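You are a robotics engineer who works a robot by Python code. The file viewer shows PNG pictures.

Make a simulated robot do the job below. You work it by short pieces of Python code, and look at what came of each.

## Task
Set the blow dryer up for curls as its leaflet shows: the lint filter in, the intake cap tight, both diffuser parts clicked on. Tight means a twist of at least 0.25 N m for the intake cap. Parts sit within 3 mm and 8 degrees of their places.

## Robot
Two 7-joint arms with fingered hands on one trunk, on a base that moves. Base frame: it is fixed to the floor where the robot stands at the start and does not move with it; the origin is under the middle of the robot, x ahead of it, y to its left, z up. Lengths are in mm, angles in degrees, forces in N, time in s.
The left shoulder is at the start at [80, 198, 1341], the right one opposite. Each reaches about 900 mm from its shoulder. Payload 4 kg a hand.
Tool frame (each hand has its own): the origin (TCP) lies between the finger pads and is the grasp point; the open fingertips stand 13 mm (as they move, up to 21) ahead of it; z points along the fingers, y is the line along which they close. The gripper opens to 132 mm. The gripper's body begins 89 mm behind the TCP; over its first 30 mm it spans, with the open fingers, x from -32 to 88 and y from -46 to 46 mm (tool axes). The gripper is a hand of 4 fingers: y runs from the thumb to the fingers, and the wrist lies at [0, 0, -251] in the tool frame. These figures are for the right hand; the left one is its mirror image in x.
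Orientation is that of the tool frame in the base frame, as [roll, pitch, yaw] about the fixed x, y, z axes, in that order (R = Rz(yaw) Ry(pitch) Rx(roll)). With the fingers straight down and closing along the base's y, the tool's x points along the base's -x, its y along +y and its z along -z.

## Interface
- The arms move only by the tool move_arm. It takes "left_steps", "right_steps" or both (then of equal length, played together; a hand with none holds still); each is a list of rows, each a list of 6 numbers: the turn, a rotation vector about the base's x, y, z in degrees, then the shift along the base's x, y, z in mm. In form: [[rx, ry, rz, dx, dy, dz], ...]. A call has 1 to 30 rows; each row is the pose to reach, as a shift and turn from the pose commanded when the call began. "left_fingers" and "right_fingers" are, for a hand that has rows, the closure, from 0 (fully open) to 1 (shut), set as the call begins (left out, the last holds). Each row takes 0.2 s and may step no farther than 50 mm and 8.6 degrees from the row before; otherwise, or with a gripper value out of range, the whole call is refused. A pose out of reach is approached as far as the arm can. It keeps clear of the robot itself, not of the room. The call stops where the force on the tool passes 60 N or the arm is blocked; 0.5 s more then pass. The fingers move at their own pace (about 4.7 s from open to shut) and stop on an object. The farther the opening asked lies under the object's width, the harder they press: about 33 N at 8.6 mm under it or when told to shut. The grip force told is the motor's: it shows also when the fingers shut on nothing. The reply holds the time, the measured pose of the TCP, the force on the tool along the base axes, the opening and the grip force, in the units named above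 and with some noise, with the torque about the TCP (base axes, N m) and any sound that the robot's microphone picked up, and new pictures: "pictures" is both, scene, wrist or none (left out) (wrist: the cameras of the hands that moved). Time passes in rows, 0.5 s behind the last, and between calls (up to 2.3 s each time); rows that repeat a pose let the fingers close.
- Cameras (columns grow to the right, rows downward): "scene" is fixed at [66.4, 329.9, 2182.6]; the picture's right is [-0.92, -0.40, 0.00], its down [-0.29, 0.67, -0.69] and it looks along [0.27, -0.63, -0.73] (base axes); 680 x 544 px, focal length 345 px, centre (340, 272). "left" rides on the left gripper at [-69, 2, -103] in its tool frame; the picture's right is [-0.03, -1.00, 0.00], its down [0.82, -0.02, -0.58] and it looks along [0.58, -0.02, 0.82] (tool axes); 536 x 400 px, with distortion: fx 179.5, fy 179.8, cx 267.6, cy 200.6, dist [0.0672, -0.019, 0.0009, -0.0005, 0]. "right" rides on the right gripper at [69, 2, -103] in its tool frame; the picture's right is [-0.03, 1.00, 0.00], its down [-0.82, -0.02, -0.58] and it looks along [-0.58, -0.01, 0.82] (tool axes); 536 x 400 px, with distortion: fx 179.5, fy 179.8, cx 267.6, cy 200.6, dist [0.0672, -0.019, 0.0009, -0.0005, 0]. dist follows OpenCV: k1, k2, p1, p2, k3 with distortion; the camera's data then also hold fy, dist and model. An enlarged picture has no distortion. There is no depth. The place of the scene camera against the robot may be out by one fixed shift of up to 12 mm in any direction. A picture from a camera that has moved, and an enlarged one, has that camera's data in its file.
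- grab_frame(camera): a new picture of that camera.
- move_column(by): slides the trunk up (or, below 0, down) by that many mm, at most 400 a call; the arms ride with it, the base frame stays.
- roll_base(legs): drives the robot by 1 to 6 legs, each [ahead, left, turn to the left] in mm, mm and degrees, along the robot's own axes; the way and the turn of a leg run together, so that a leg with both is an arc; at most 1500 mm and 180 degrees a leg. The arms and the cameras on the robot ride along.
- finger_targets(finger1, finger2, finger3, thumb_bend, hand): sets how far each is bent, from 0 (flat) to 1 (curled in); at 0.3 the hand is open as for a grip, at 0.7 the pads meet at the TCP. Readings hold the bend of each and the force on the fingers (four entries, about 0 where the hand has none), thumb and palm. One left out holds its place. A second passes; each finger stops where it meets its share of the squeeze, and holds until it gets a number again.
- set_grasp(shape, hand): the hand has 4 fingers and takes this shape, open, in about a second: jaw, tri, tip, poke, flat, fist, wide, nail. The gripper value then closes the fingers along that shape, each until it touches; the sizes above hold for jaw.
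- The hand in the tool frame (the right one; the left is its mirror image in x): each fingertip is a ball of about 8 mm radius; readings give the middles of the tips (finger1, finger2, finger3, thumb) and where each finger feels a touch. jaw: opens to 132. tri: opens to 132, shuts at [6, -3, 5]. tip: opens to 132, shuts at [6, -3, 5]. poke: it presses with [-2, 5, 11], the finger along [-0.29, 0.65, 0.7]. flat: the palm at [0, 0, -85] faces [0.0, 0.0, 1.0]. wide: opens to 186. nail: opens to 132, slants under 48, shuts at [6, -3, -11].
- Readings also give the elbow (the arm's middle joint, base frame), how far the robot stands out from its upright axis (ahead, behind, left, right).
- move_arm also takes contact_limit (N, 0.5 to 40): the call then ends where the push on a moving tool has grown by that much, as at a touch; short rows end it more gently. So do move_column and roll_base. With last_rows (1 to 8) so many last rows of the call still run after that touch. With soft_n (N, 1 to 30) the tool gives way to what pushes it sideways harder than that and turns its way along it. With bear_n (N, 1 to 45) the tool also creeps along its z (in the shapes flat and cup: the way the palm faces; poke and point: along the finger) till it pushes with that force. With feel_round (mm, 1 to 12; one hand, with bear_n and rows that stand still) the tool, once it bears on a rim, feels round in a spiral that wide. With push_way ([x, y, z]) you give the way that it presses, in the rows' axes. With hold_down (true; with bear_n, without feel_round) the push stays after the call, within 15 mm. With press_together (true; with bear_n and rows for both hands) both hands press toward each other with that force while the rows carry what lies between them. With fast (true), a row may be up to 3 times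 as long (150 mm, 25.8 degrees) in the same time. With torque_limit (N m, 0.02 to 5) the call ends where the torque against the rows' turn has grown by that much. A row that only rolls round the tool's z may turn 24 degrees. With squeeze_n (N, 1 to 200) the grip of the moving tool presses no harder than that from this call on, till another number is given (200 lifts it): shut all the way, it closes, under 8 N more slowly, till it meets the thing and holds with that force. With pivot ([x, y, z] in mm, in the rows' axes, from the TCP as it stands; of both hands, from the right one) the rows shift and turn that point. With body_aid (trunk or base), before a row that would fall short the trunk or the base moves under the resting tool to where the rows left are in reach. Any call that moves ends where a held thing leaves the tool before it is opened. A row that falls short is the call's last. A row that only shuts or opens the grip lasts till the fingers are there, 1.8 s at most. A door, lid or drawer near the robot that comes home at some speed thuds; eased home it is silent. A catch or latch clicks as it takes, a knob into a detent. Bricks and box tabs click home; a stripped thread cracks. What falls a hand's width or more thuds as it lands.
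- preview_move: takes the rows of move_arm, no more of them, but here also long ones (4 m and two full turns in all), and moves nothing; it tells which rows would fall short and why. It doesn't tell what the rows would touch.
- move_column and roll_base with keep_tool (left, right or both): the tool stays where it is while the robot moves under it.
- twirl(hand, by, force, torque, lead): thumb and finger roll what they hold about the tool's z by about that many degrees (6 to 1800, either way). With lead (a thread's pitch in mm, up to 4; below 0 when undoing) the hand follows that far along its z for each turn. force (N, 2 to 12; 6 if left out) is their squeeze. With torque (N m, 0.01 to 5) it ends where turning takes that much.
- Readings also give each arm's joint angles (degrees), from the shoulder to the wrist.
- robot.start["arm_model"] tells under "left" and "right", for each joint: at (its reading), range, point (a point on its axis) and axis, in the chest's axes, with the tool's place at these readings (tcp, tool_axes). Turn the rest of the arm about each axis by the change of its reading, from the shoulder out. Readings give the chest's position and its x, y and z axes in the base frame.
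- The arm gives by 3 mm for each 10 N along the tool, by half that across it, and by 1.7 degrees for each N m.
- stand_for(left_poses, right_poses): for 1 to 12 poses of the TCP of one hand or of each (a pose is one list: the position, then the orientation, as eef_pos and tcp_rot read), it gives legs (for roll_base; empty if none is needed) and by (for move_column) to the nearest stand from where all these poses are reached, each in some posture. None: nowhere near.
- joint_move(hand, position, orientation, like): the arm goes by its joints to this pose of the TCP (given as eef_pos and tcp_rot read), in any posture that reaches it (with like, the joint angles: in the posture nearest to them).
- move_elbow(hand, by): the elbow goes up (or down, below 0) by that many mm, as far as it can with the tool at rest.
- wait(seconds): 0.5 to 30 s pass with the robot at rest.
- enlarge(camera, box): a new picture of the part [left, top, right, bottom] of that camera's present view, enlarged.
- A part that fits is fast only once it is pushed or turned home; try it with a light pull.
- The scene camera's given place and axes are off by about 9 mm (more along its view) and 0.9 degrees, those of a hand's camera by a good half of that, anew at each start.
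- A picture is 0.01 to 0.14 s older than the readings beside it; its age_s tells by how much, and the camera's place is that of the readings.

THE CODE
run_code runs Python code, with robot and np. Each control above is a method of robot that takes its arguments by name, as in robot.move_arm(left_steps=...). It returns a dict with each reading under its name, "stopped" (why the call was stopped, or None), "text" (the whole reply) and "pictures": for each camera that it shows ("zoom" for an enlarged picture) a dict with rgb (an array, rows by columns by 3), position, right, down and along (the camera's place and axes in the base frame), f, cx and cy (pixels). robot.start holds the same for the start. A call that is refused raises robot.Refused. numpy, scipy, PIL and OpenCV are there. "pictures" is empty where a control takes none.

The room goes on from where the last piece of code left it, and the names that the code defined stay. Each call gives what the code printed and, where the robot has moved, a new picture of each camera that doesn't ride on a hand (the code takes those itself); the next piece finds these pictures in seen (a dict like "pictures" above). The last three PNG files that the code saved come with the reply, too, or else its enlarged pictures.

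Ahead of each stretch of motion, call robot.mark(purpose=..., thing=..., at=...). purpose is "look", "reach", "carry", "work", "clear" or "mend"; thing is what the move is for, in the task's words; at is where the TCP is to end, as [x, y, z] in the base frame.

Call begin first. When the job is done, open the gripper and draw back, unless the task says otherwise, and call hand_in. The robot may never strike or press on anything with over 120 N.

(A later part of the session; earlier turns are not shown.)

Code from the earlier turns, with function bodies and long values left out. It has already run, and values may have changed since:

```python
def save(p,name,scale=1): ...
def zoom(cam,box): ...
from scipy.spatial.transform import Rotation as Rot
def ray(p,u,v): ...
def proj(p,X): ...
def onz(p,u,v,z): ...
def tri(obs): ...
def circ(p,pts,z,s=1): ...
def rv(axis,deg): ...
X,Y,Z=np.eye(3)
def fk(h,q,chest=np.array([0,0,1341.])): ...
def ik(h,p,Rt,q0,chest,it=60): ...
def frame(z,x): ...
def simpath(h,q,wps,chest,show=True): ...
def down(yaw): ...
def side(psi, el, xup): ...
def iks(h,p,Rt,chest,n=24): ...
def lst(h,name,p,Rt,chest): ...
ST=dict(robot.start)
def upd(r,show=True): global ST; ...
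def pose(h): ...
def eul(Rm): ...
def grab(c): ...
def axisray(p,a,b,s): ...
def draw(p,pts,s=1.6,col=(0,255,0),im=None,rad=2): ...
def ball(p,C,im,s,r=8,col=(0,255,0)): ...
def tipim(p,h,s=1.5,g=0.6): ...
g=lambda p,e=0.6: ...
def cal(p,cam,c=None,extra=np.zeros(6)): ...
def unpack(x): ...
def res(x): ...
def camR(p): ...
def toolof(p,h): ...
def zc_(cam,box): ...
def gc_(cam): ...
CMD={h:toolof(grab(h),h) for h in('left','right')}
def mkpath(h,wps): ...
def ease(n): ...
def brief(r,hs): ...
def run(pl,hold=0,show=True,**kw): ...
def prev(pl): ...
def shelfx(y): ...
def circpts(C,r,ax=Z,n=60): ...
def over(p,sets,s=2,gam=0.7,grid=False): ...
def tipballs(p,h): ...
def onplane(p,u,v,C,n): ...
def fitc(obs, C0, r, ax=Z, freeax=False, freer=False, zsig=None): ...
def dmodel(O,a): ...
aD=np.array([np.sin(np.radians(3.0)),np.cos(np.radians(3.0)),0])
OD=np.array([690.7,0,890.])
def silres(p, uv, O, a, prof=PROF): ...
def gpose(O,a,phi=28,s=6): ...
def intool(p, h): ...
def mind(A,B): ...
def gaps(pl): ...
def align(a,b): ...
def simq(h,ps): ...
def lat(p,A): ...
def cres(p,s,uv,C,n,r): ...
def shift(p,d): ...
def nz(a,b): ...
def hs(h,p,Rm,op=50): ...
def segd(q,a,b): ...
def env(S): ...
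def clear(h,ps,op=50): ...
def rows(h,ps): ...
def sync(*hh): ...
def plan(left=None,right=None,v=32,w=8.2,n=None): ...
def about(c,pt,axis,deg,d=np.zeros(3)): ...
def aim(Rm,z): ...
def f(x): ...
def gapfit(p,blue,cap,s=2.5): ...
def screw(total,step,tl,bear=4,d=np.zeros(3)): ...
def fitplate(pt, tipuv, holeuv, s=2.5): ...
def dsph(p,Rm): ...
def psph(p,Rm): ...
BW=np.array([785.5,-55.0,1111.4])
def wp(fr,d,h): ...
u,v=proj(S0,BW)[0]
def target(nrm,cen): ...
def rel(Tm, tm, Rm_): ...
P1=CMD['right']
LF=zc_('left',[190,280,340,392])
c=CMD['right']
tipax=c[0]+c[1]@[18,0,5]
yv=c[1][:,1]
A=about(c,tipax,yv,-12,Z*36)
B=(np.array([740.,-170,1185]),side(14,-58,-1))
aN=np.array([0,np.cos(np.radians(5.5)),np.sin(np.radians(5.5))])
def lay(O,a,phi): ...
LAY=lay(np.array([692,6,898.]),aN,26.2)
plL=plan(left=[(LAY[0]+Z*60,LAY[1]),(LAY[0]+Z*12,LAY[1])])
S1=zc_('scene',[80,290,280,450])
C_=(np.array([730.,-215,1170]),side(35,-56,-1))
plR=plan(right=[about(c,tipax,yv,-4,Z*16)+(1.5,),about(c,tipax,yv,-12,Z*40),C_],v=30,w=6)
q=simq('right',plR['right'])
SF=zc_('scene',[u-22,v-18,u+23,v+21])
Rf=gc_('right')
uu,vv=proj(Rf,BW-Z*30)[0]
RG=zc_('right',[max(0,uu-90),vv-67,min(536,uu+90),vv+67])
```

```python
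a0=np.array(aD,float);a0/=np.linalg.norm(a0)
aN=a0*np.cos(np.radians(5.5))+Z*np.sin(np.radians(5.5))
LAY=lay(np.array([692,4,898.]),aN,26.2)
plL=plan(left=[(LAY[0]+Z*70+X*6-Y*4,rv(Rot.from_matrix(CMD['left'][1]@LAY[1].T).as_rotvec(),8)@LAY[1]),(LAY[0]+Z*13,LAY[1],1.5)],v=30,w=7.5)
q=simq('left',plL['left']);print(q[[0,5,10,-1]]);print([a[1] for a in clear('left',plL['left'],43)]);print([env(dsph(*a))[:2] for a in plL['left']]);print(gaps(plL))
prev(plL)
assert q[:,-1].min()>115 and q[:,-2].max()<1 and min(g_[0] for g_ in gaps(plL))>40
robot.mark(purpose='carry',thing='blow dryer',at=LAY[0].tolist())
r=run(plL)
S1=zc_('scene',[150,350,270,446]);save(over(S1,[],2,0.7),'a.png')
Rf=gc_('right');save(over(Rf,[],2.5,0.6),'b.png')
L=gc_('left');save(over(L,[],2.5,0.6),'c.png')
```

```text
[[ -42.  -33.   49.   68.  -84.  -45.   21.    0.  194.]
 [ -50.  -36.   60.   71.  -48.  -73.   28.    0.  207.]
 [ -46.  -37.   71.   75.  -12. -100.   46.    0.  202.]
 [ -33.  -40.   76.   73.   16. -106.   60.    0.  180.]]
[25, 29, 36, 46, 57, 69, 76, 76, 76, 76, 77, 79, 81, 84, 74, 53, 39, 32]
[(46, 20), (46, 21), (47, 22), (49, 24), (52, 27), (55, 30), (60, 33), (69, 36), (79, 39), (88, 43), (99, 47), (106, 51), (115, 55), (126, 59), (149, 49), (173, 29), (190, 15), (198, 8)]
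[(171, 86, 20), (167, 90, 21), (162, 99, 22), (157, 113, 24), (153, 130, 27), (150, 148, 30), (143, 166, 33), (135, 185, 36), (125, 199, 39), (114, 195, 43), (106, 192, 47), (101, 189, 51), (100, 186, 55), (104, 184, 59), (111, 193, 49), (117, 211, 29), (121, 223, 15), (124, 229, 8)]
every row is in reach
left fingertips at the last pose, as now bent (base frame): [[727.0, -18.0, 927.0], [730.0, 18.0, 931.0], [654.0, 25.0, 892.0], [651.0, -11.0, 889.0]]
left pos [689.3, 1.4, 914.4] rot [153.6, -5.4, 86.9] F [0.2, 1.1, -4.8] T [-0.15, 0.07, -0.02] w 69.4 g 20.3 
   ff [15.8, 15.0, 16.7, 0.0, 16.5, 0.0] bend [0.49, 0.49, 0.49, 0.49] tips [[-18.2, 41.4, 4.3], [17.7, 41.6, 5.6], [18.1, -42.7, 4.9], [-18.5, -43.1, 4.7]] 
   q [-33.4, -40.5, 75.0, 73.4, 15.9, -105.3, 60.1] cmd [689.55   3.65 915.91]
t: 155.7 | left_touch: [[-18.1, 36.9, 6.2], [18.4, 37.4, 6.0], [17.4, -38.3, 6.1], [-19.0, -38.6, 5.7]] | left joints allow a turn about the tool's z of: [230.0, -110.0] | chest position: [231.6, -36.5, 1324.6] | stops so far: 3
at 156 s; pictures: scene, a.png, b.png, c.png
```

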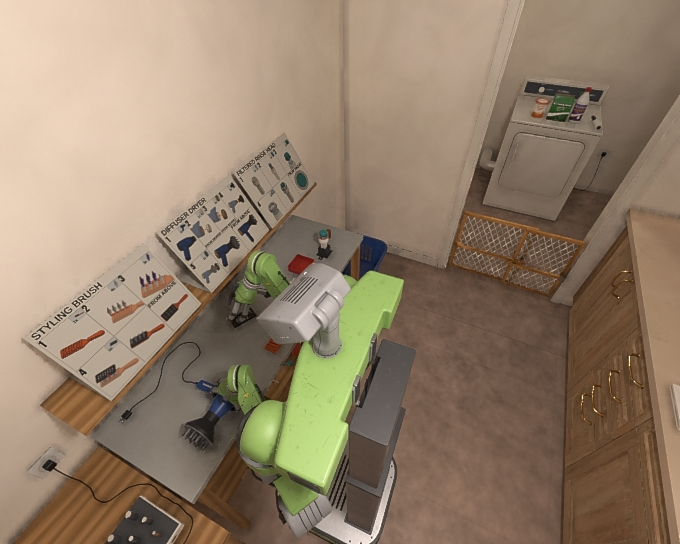

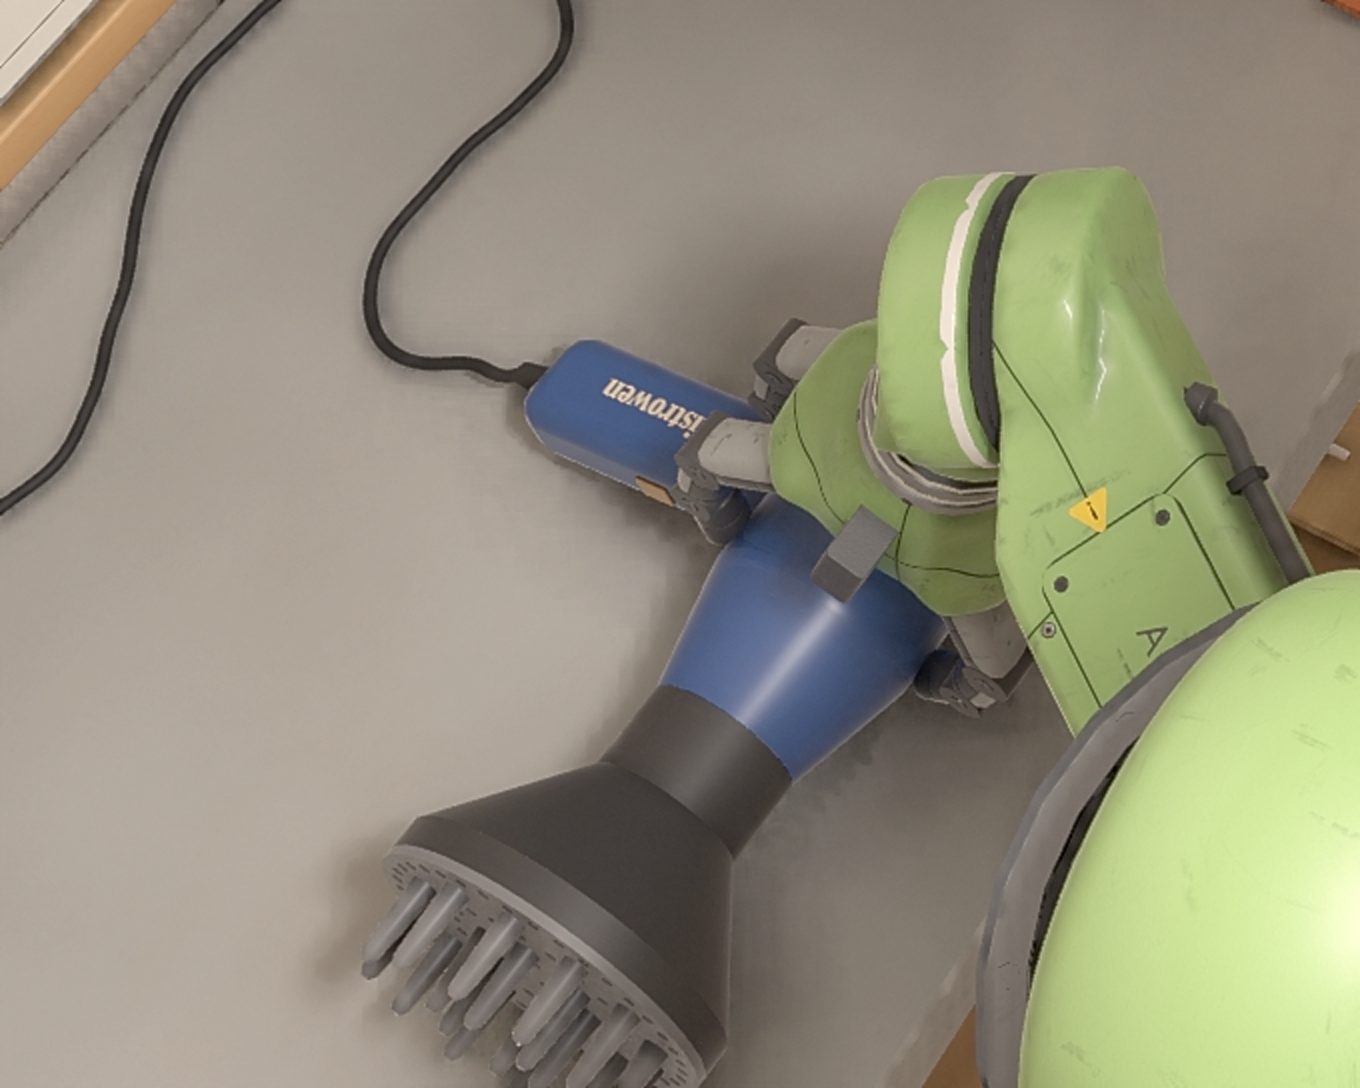

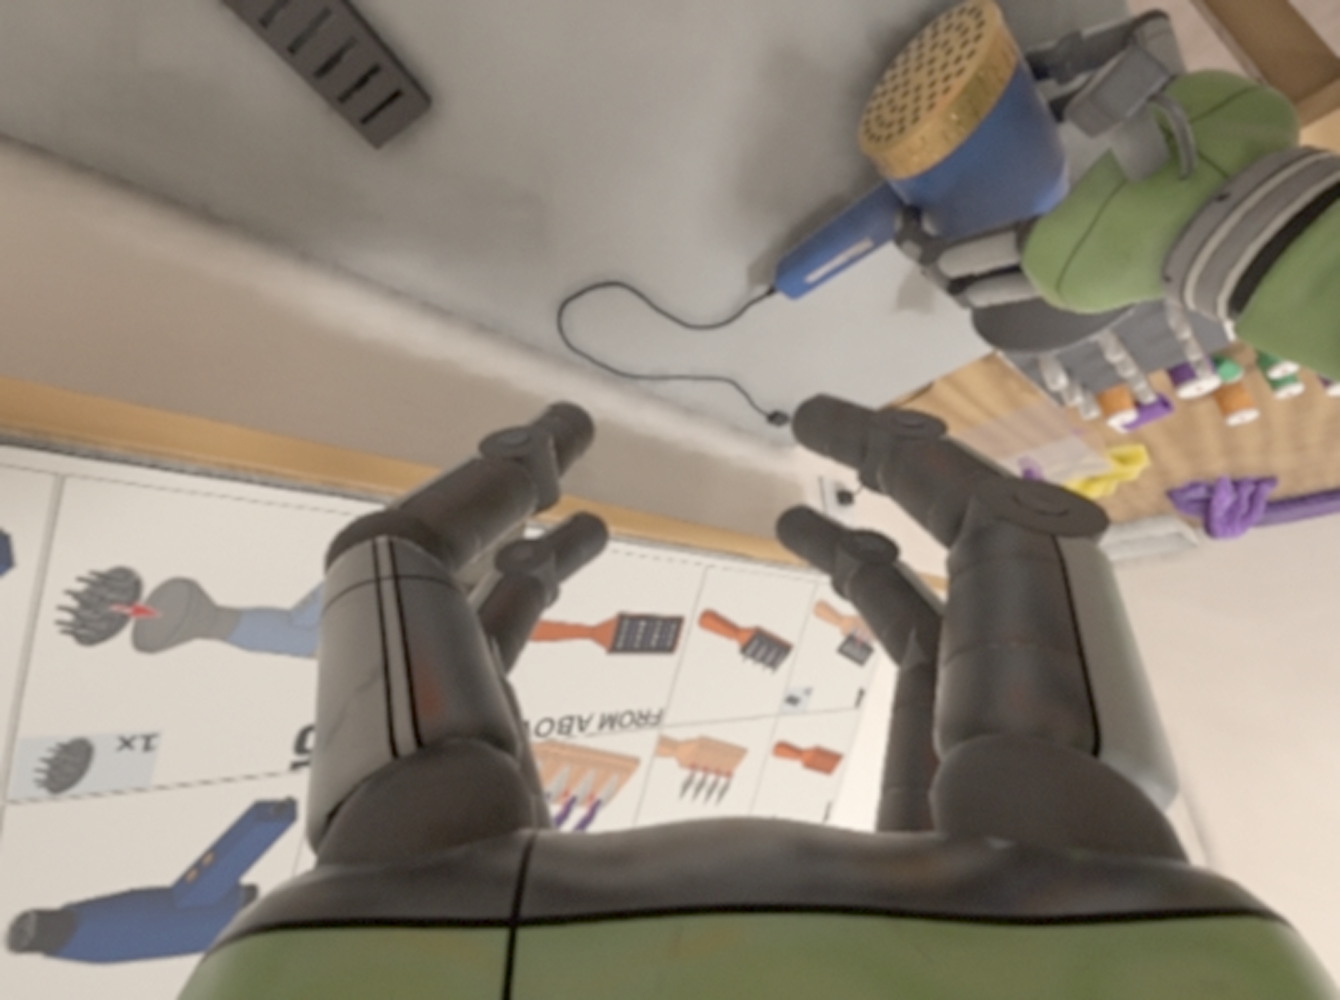

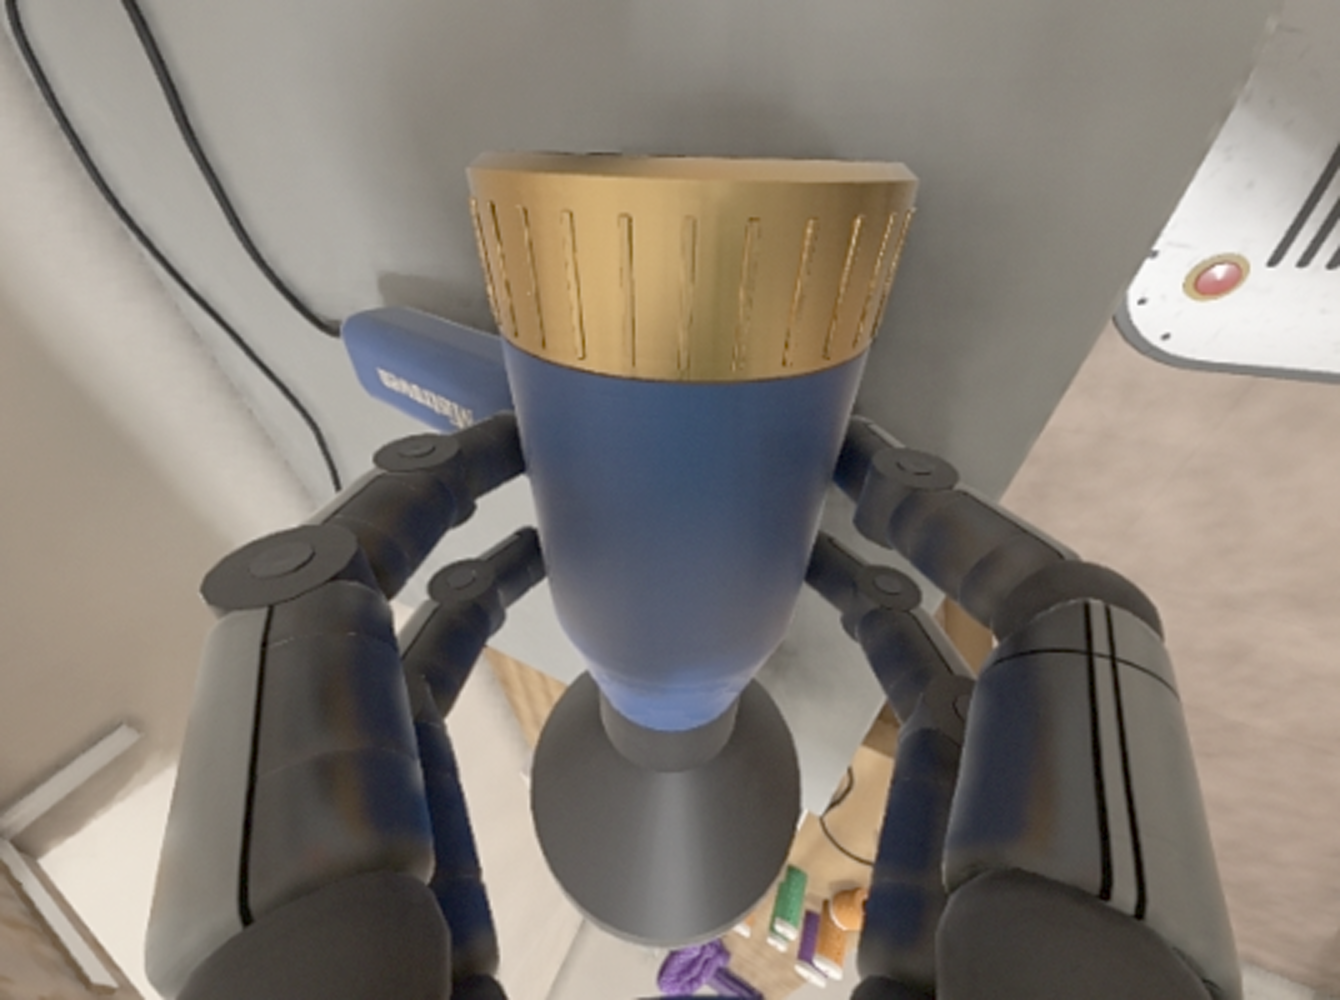

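```python
hx=np.cross(a0,Z)
c=CMD['left']
ps=[(c[0]-Z*d,rv(hx,min(1,d/6)*1.0)@c[1]) for d in(3,6,8,9.5,11,12,13,14,15,16,17,18,19)]
print(ps[-1][1][:,0])
robot.mark(purpose='carry',thing='blow dryer',at=LAY[0].tolist())
r=run({'left':ps},contact_limit=4.5)
Rz=zc_('right',[270,0,450,134]);save(over(Rz,[],2.5,0.6),'b.png')
S1=zc_('scene',[150,360,270,456]);save(over(S1,[],2,0.7),'a.png')
L=gc_('left');save(over(L,[],2.5,0.6),'c.png')
```

```text
[0.05 0.99 0.11]
left pos [687.7, 3.1, 902.4] rot [153.1, -6.5, 86.9] F [0.3, -0.3, -3.3] T [-0.2, -0.15, -0.02] w 69.5 g 20.5 
   ff [16.6, 15.7, 16.0, 0.0, 17.1, 0.0] bend [0.49, 0.49, 0.49, 0.49] tips [[-18.2, 41.4, 4.3], [17.7, 41.6, 5.6], [18.1, -43.4, 5.5], [-18.5, -42.4, 5.2]] 
   q [-34.2, -40.0, 73.2, 72.7, 13.5, -103.2, 60.1] cmd [689.56   3.01 901.63]
t: 158.4 | left_touch: [[-18.7, 37.0, 5.9], [17.9, 37.4, 6.7], [17.5, -38.0, 5.5], [-18.2, -38.1, 4.7]] | left joints allow a turn about the tool's z of: [230.0, -110.0] | chest position: [231.3, -36.6, 1324.6] | stops so far: 3 | stopped in row 11 (left hand): the force on the tool changed by as much as was asked; the commanded pose now lies on the row's line, as far along as the tool got
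at 158 s; pictures: scene, b.png, a.png, c.png
```

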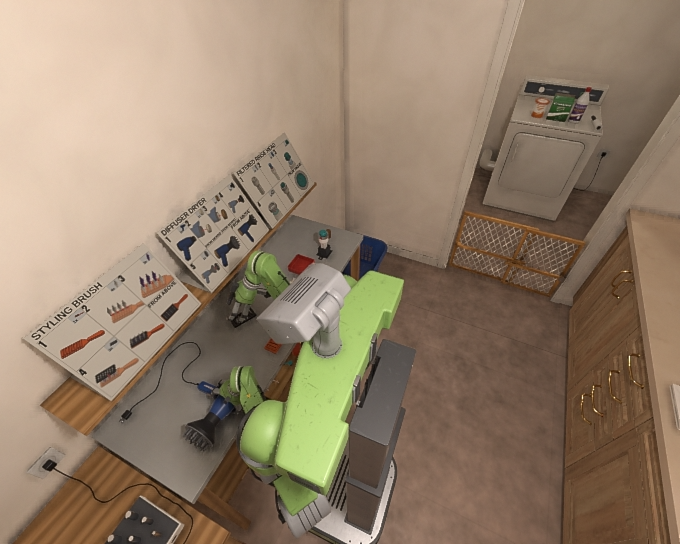

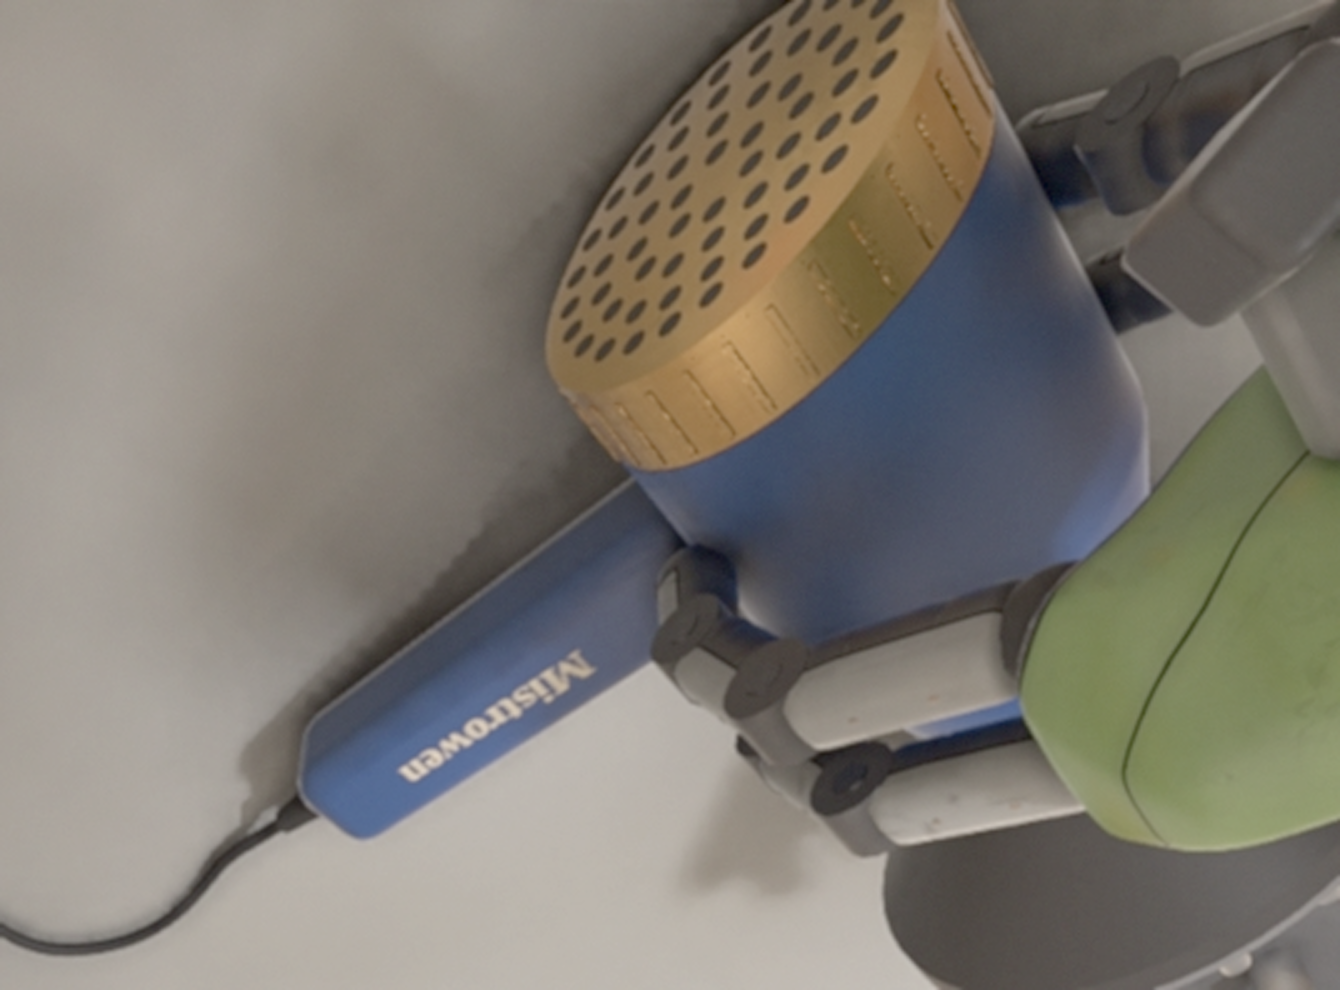

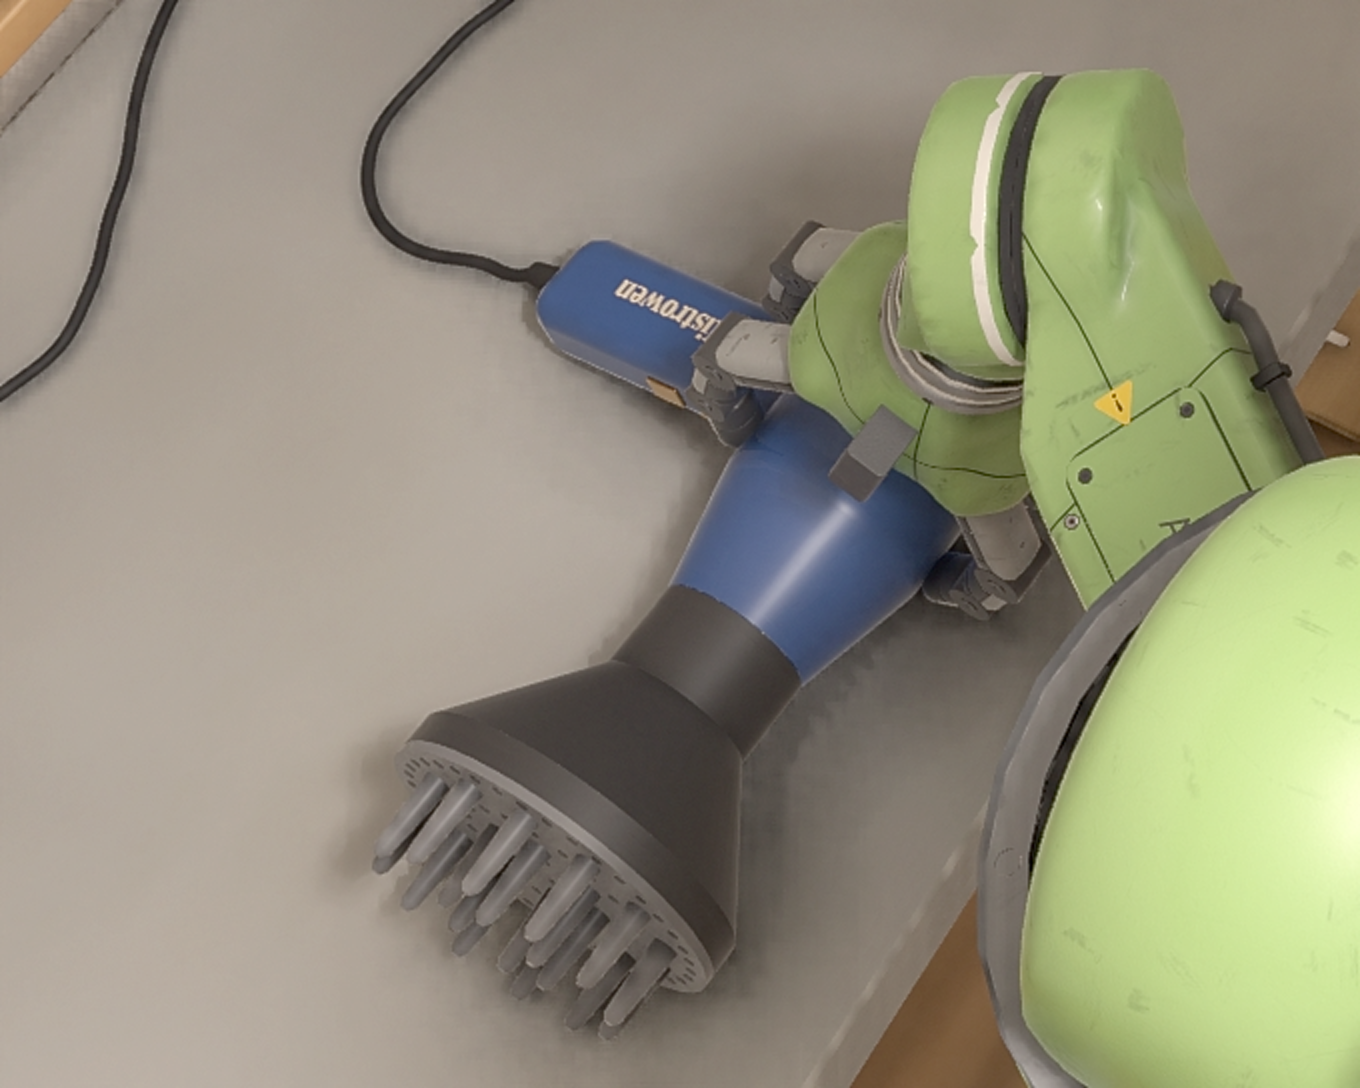

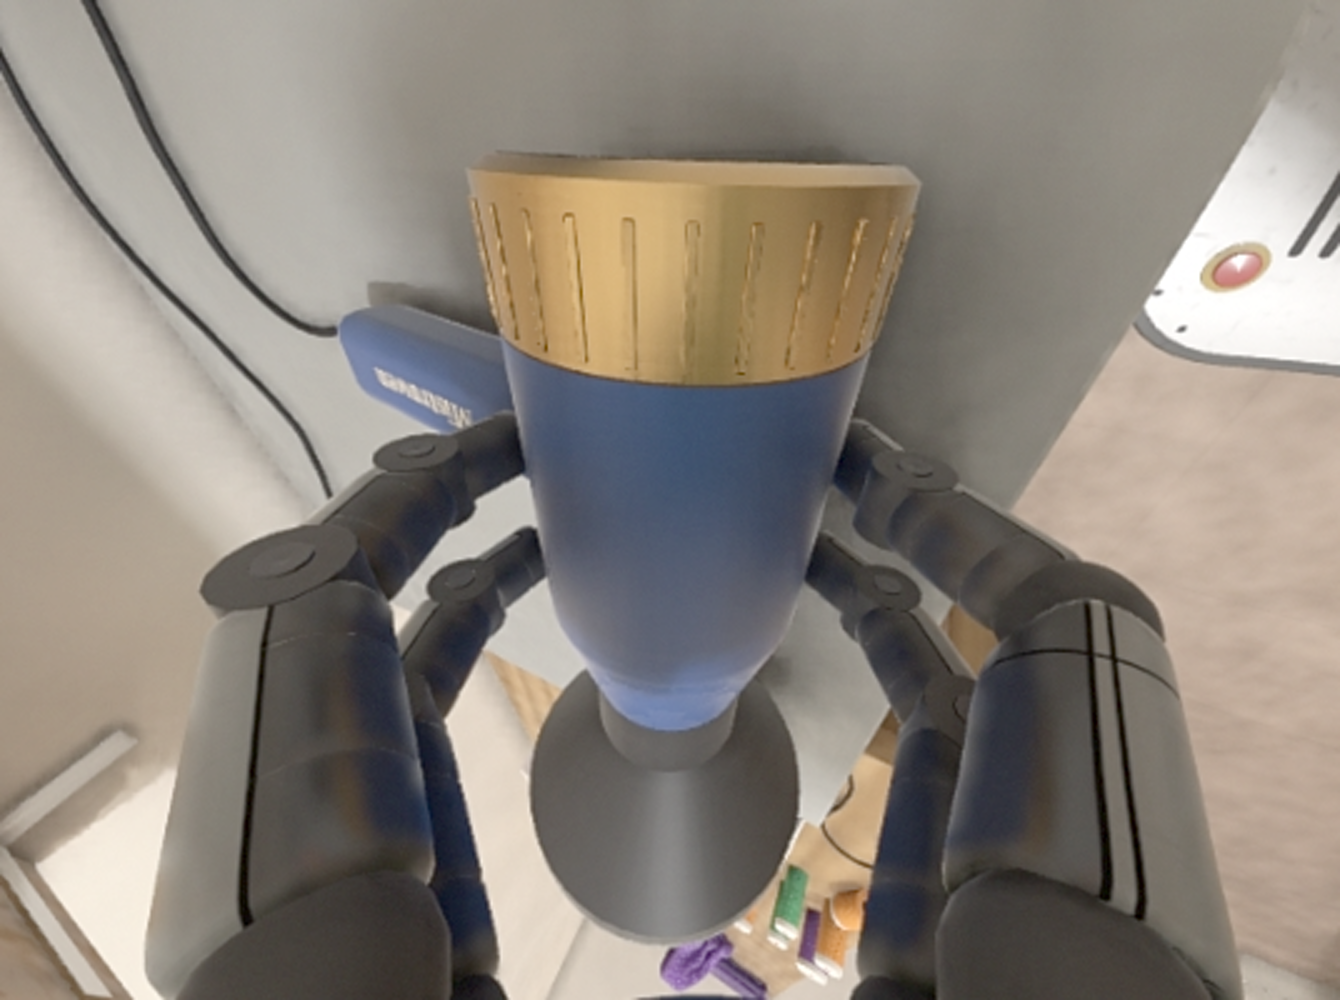

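```python
c=CMD['left']
ps=[(c[0]-Z*2.6*s_,rv(hx,-0.9*s_)@rv(a0,-0.8*s_)@c[1]) for s_ in(0.4,0.75,1,1,1)]
r=run({'left':ps})
```

```text
left pos [687.4, 3.2, 901.9] rot [152.4, -5.8, 86.9] F [-0.7, 1.1, 1.1] T [-0.04, 0.06, -0.06] w 69.4 g 20.4 
   ff [16.7, 16.7, 16.2, 0.0, 17.3, 0.0] bend [0.49, 0.49, 0.49, 0.49] tips [[-18.2, 41.4, 4.3], [17.7, 41.6, 5.6], [18.1, -43.8, 4.5], [-18.5, -42.4, 5.2]] 
   q [-34.0, -40.7, 72.7, 73.7, 13.0, -101.6, 59.4] cmd [689.56   3.01 899.03]
t: 159.5 | left_mean force: [-0.14, -0.2, 0.05] | left_touch: [[-18.3, 36.4, 5.8], [18.4, 38.4, 6.5], [18.5, -38.1, 5.5], [-18.4, -38.2, 5.5]] | right_mean force: [-0.4, -0.28, 0.26] | left joints allow a turn about the tool's z of: [230.0, -110.0] | chest position: [230.5, -35.7, 1324.7] | stops so far: 3
at 160 s; pictures: scene
```

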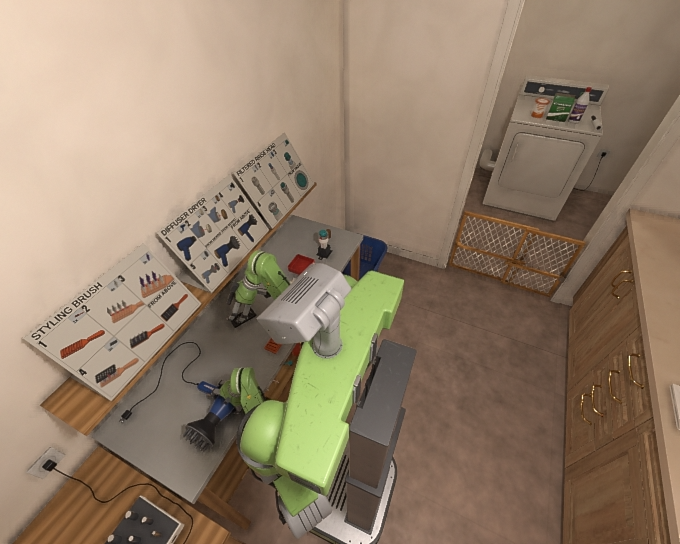

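```python
c=CMD['left'];zt=c[1][:,2]
E=(c[0]-zt*75+np.array([0,0,85.]),c[1])
pl=plan(left=[(c[0]-zt*60,c[1],1.3),E],v=30)
pl['left']=[(c[0]+Z*d,c[1]) for d in(0.3,0.6,1,2)]+pl['left']
q=simq('left',pl['left']);print(q[[0,-3,-1]],gaps(pl)[-1]);prev(pl)
assert q[:,-1].min()>115 and q[:,-2].max()<1 and gaps(pl)[-1][0]>40
robot.mark(purpose='clear',thing='blow dryer',at=E[0].tolist())
r=run(pl,left_fingers=0.28)
Rz=zc_('right',[270,0,450,134]);save(over(Rz,[],2.5,0.6),'b.png')
S1=zc_('scene',[150,360,270,456]);save(over(S1,[],2,0.7),'a.png')
L=gc_('left');save(over(L,[],2.5,0.6),'c.png')
```

```text
[[ -34.  -40.   72.   73.   13. -101.   59.    0.  181.]
 [ -38.  -49.   91.   80.   24. -126.   71.    0.  193.]
 [ -38.  -48.   95.   79.   27. -131.   73.    0.  193.]] (98, 124, 142)
every row is in reach
left fingertips at the last pose, as now bent (base frame): [[692.0, -23.0, 1062.0], [694.0, 13.0, 1065.0], [619.0, 21.0, 1027.0], [617.0, -15.0, 1023.0]]
left pos [653.4, -2.7, 1050.5] rot [152.6, -5.8, 87.0] F [0.0, 0.3, 1.4] T [0.0, -0.01, -0.01] w 94.0 g 0.0 
   ff [0.0, 0.1, 0.0, 0.0, 0.0, 0.1] bend [0.41, 0.41, 0.41, 0.42] tips [[-18.3, 56.3, 5.0], [17.8, 55.7, 4.9], [18.0, -54.5, 5.2], [-19.0, -55.9, 5.4]] 
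   q [-38.6, -42.5, 87.3, 84.5, 31.6, -138.3, 76.5] cmd [ 654.54   -1.75 1050.18]
t: 165.0 | left joints allow a turn about the tool's z of: [260.0, -90.0] | chest position: [229.8, -36.1, 1324.9] | stops so far: 3
at 165 s; pictures: scene, b.png, a.png, c.png
```

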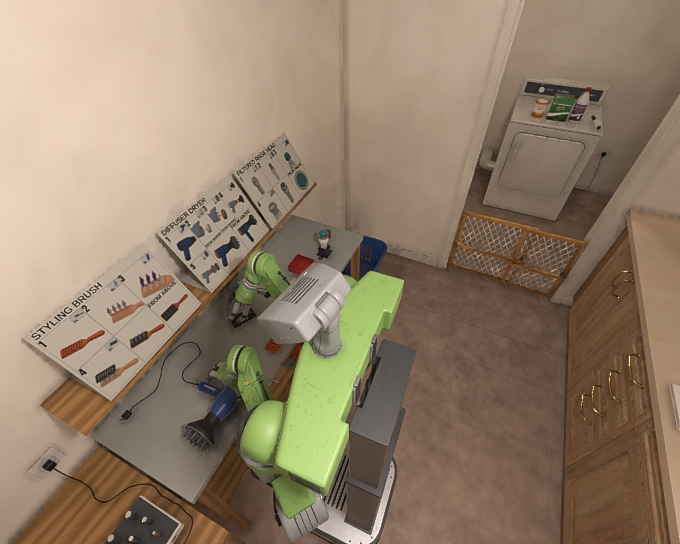

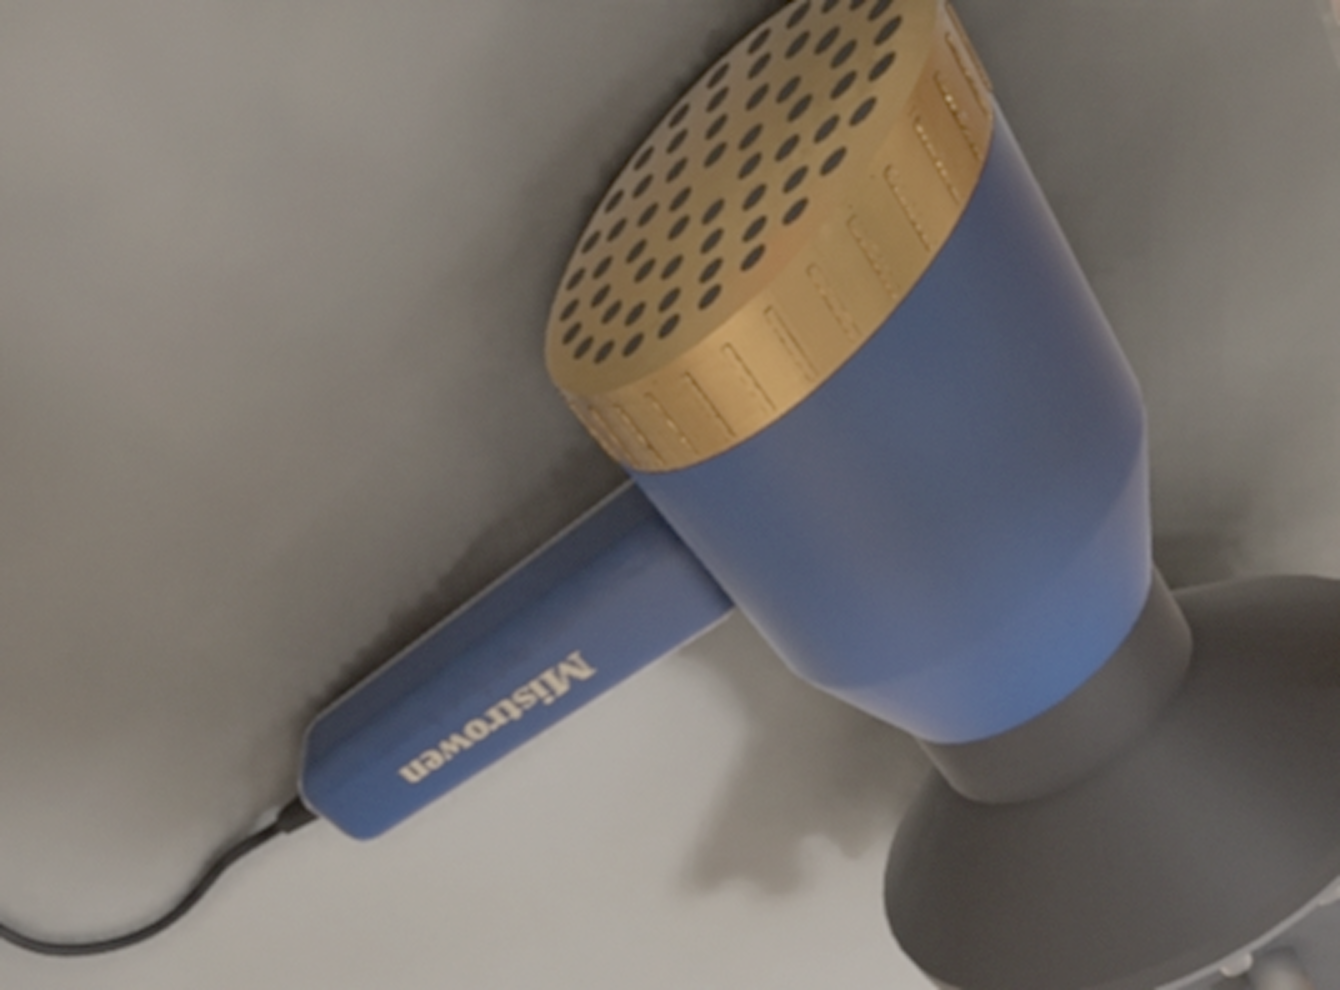

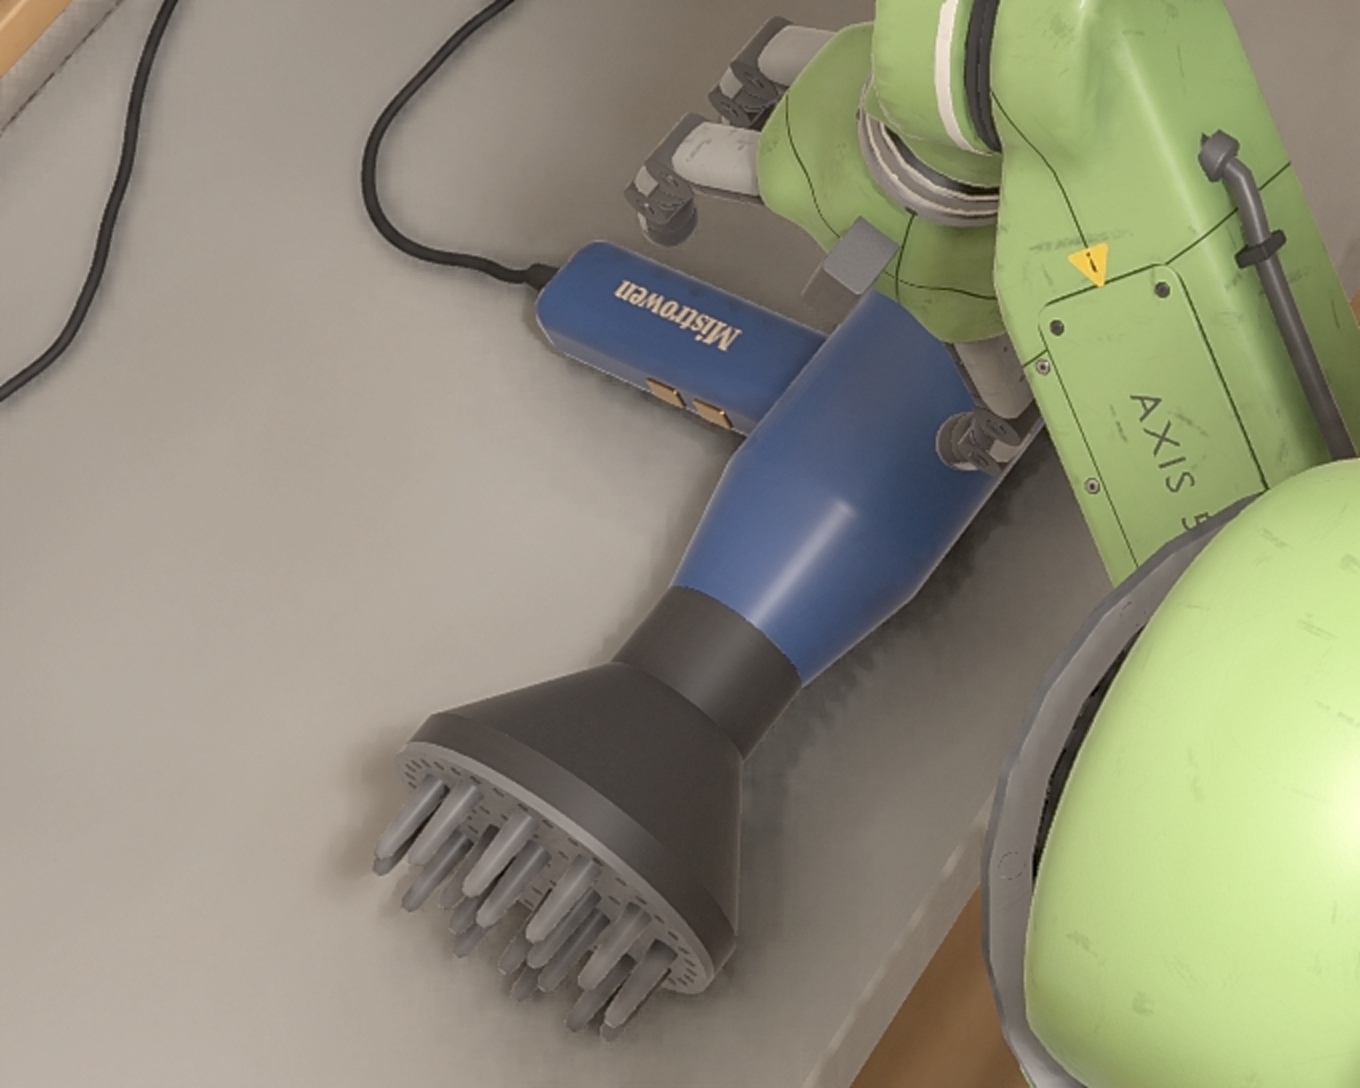

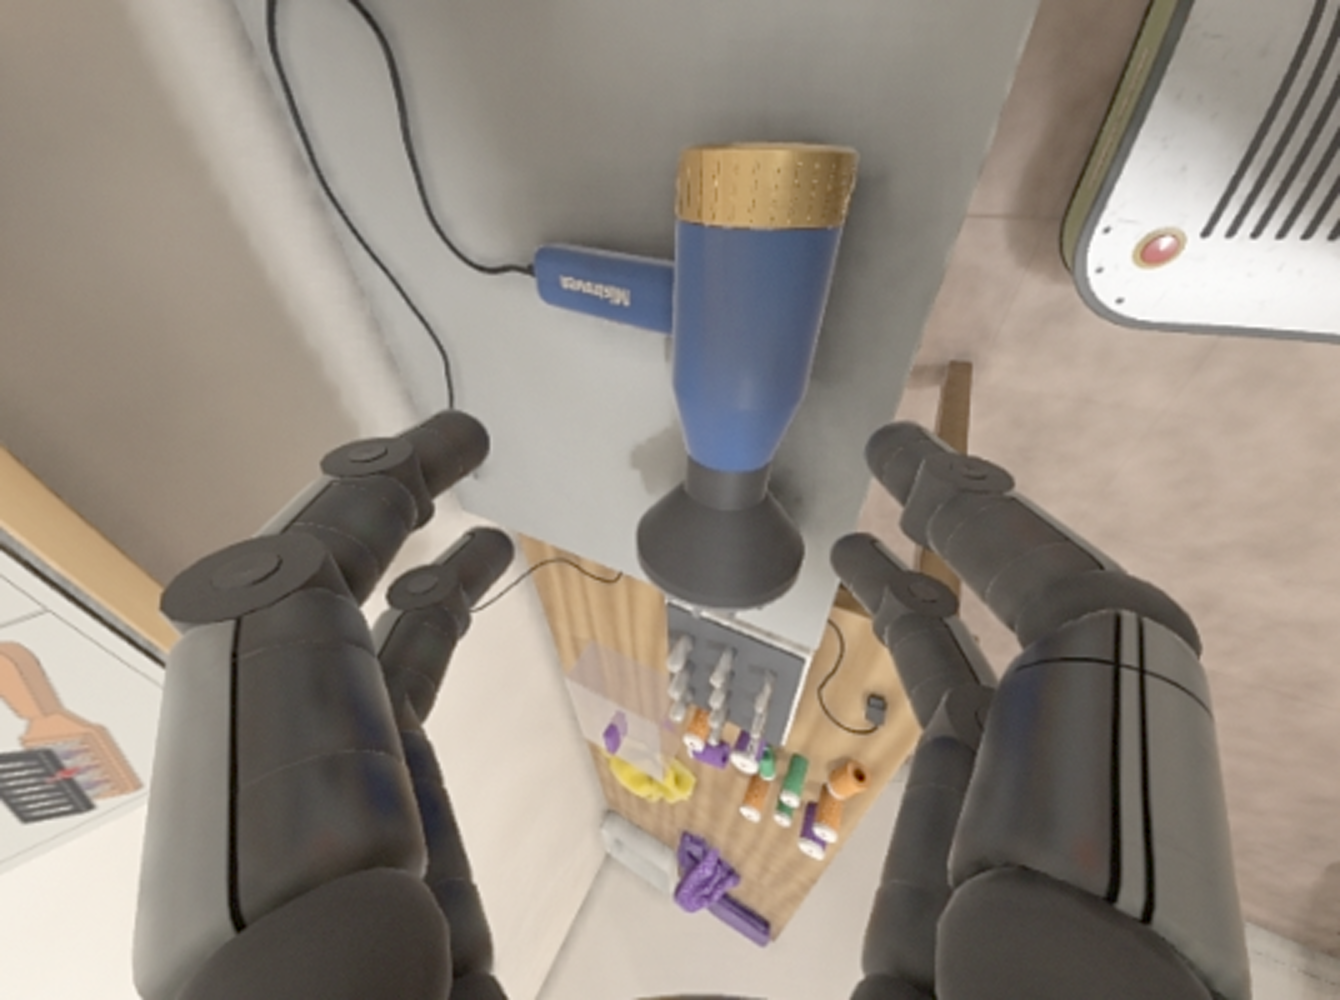

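```python
Lf=zc_('scene',[150,165,280,300]);save(over(Lf,[],2,0.9),'a.png')
s0=robot.start['pictures']['scene']['rgb'];s1=grab('scene')['rgb']
save(np.hstack([s0[190:544,60:380],s1[190:544,60:380]]),'b.png',2.5)
Lz=zc_('left',[190,50,390,250]);save(over(Lz,[],2.5,0.6),'c.png')
```

```text
at 165 s; pictures: a.png, b.png, c.png
```

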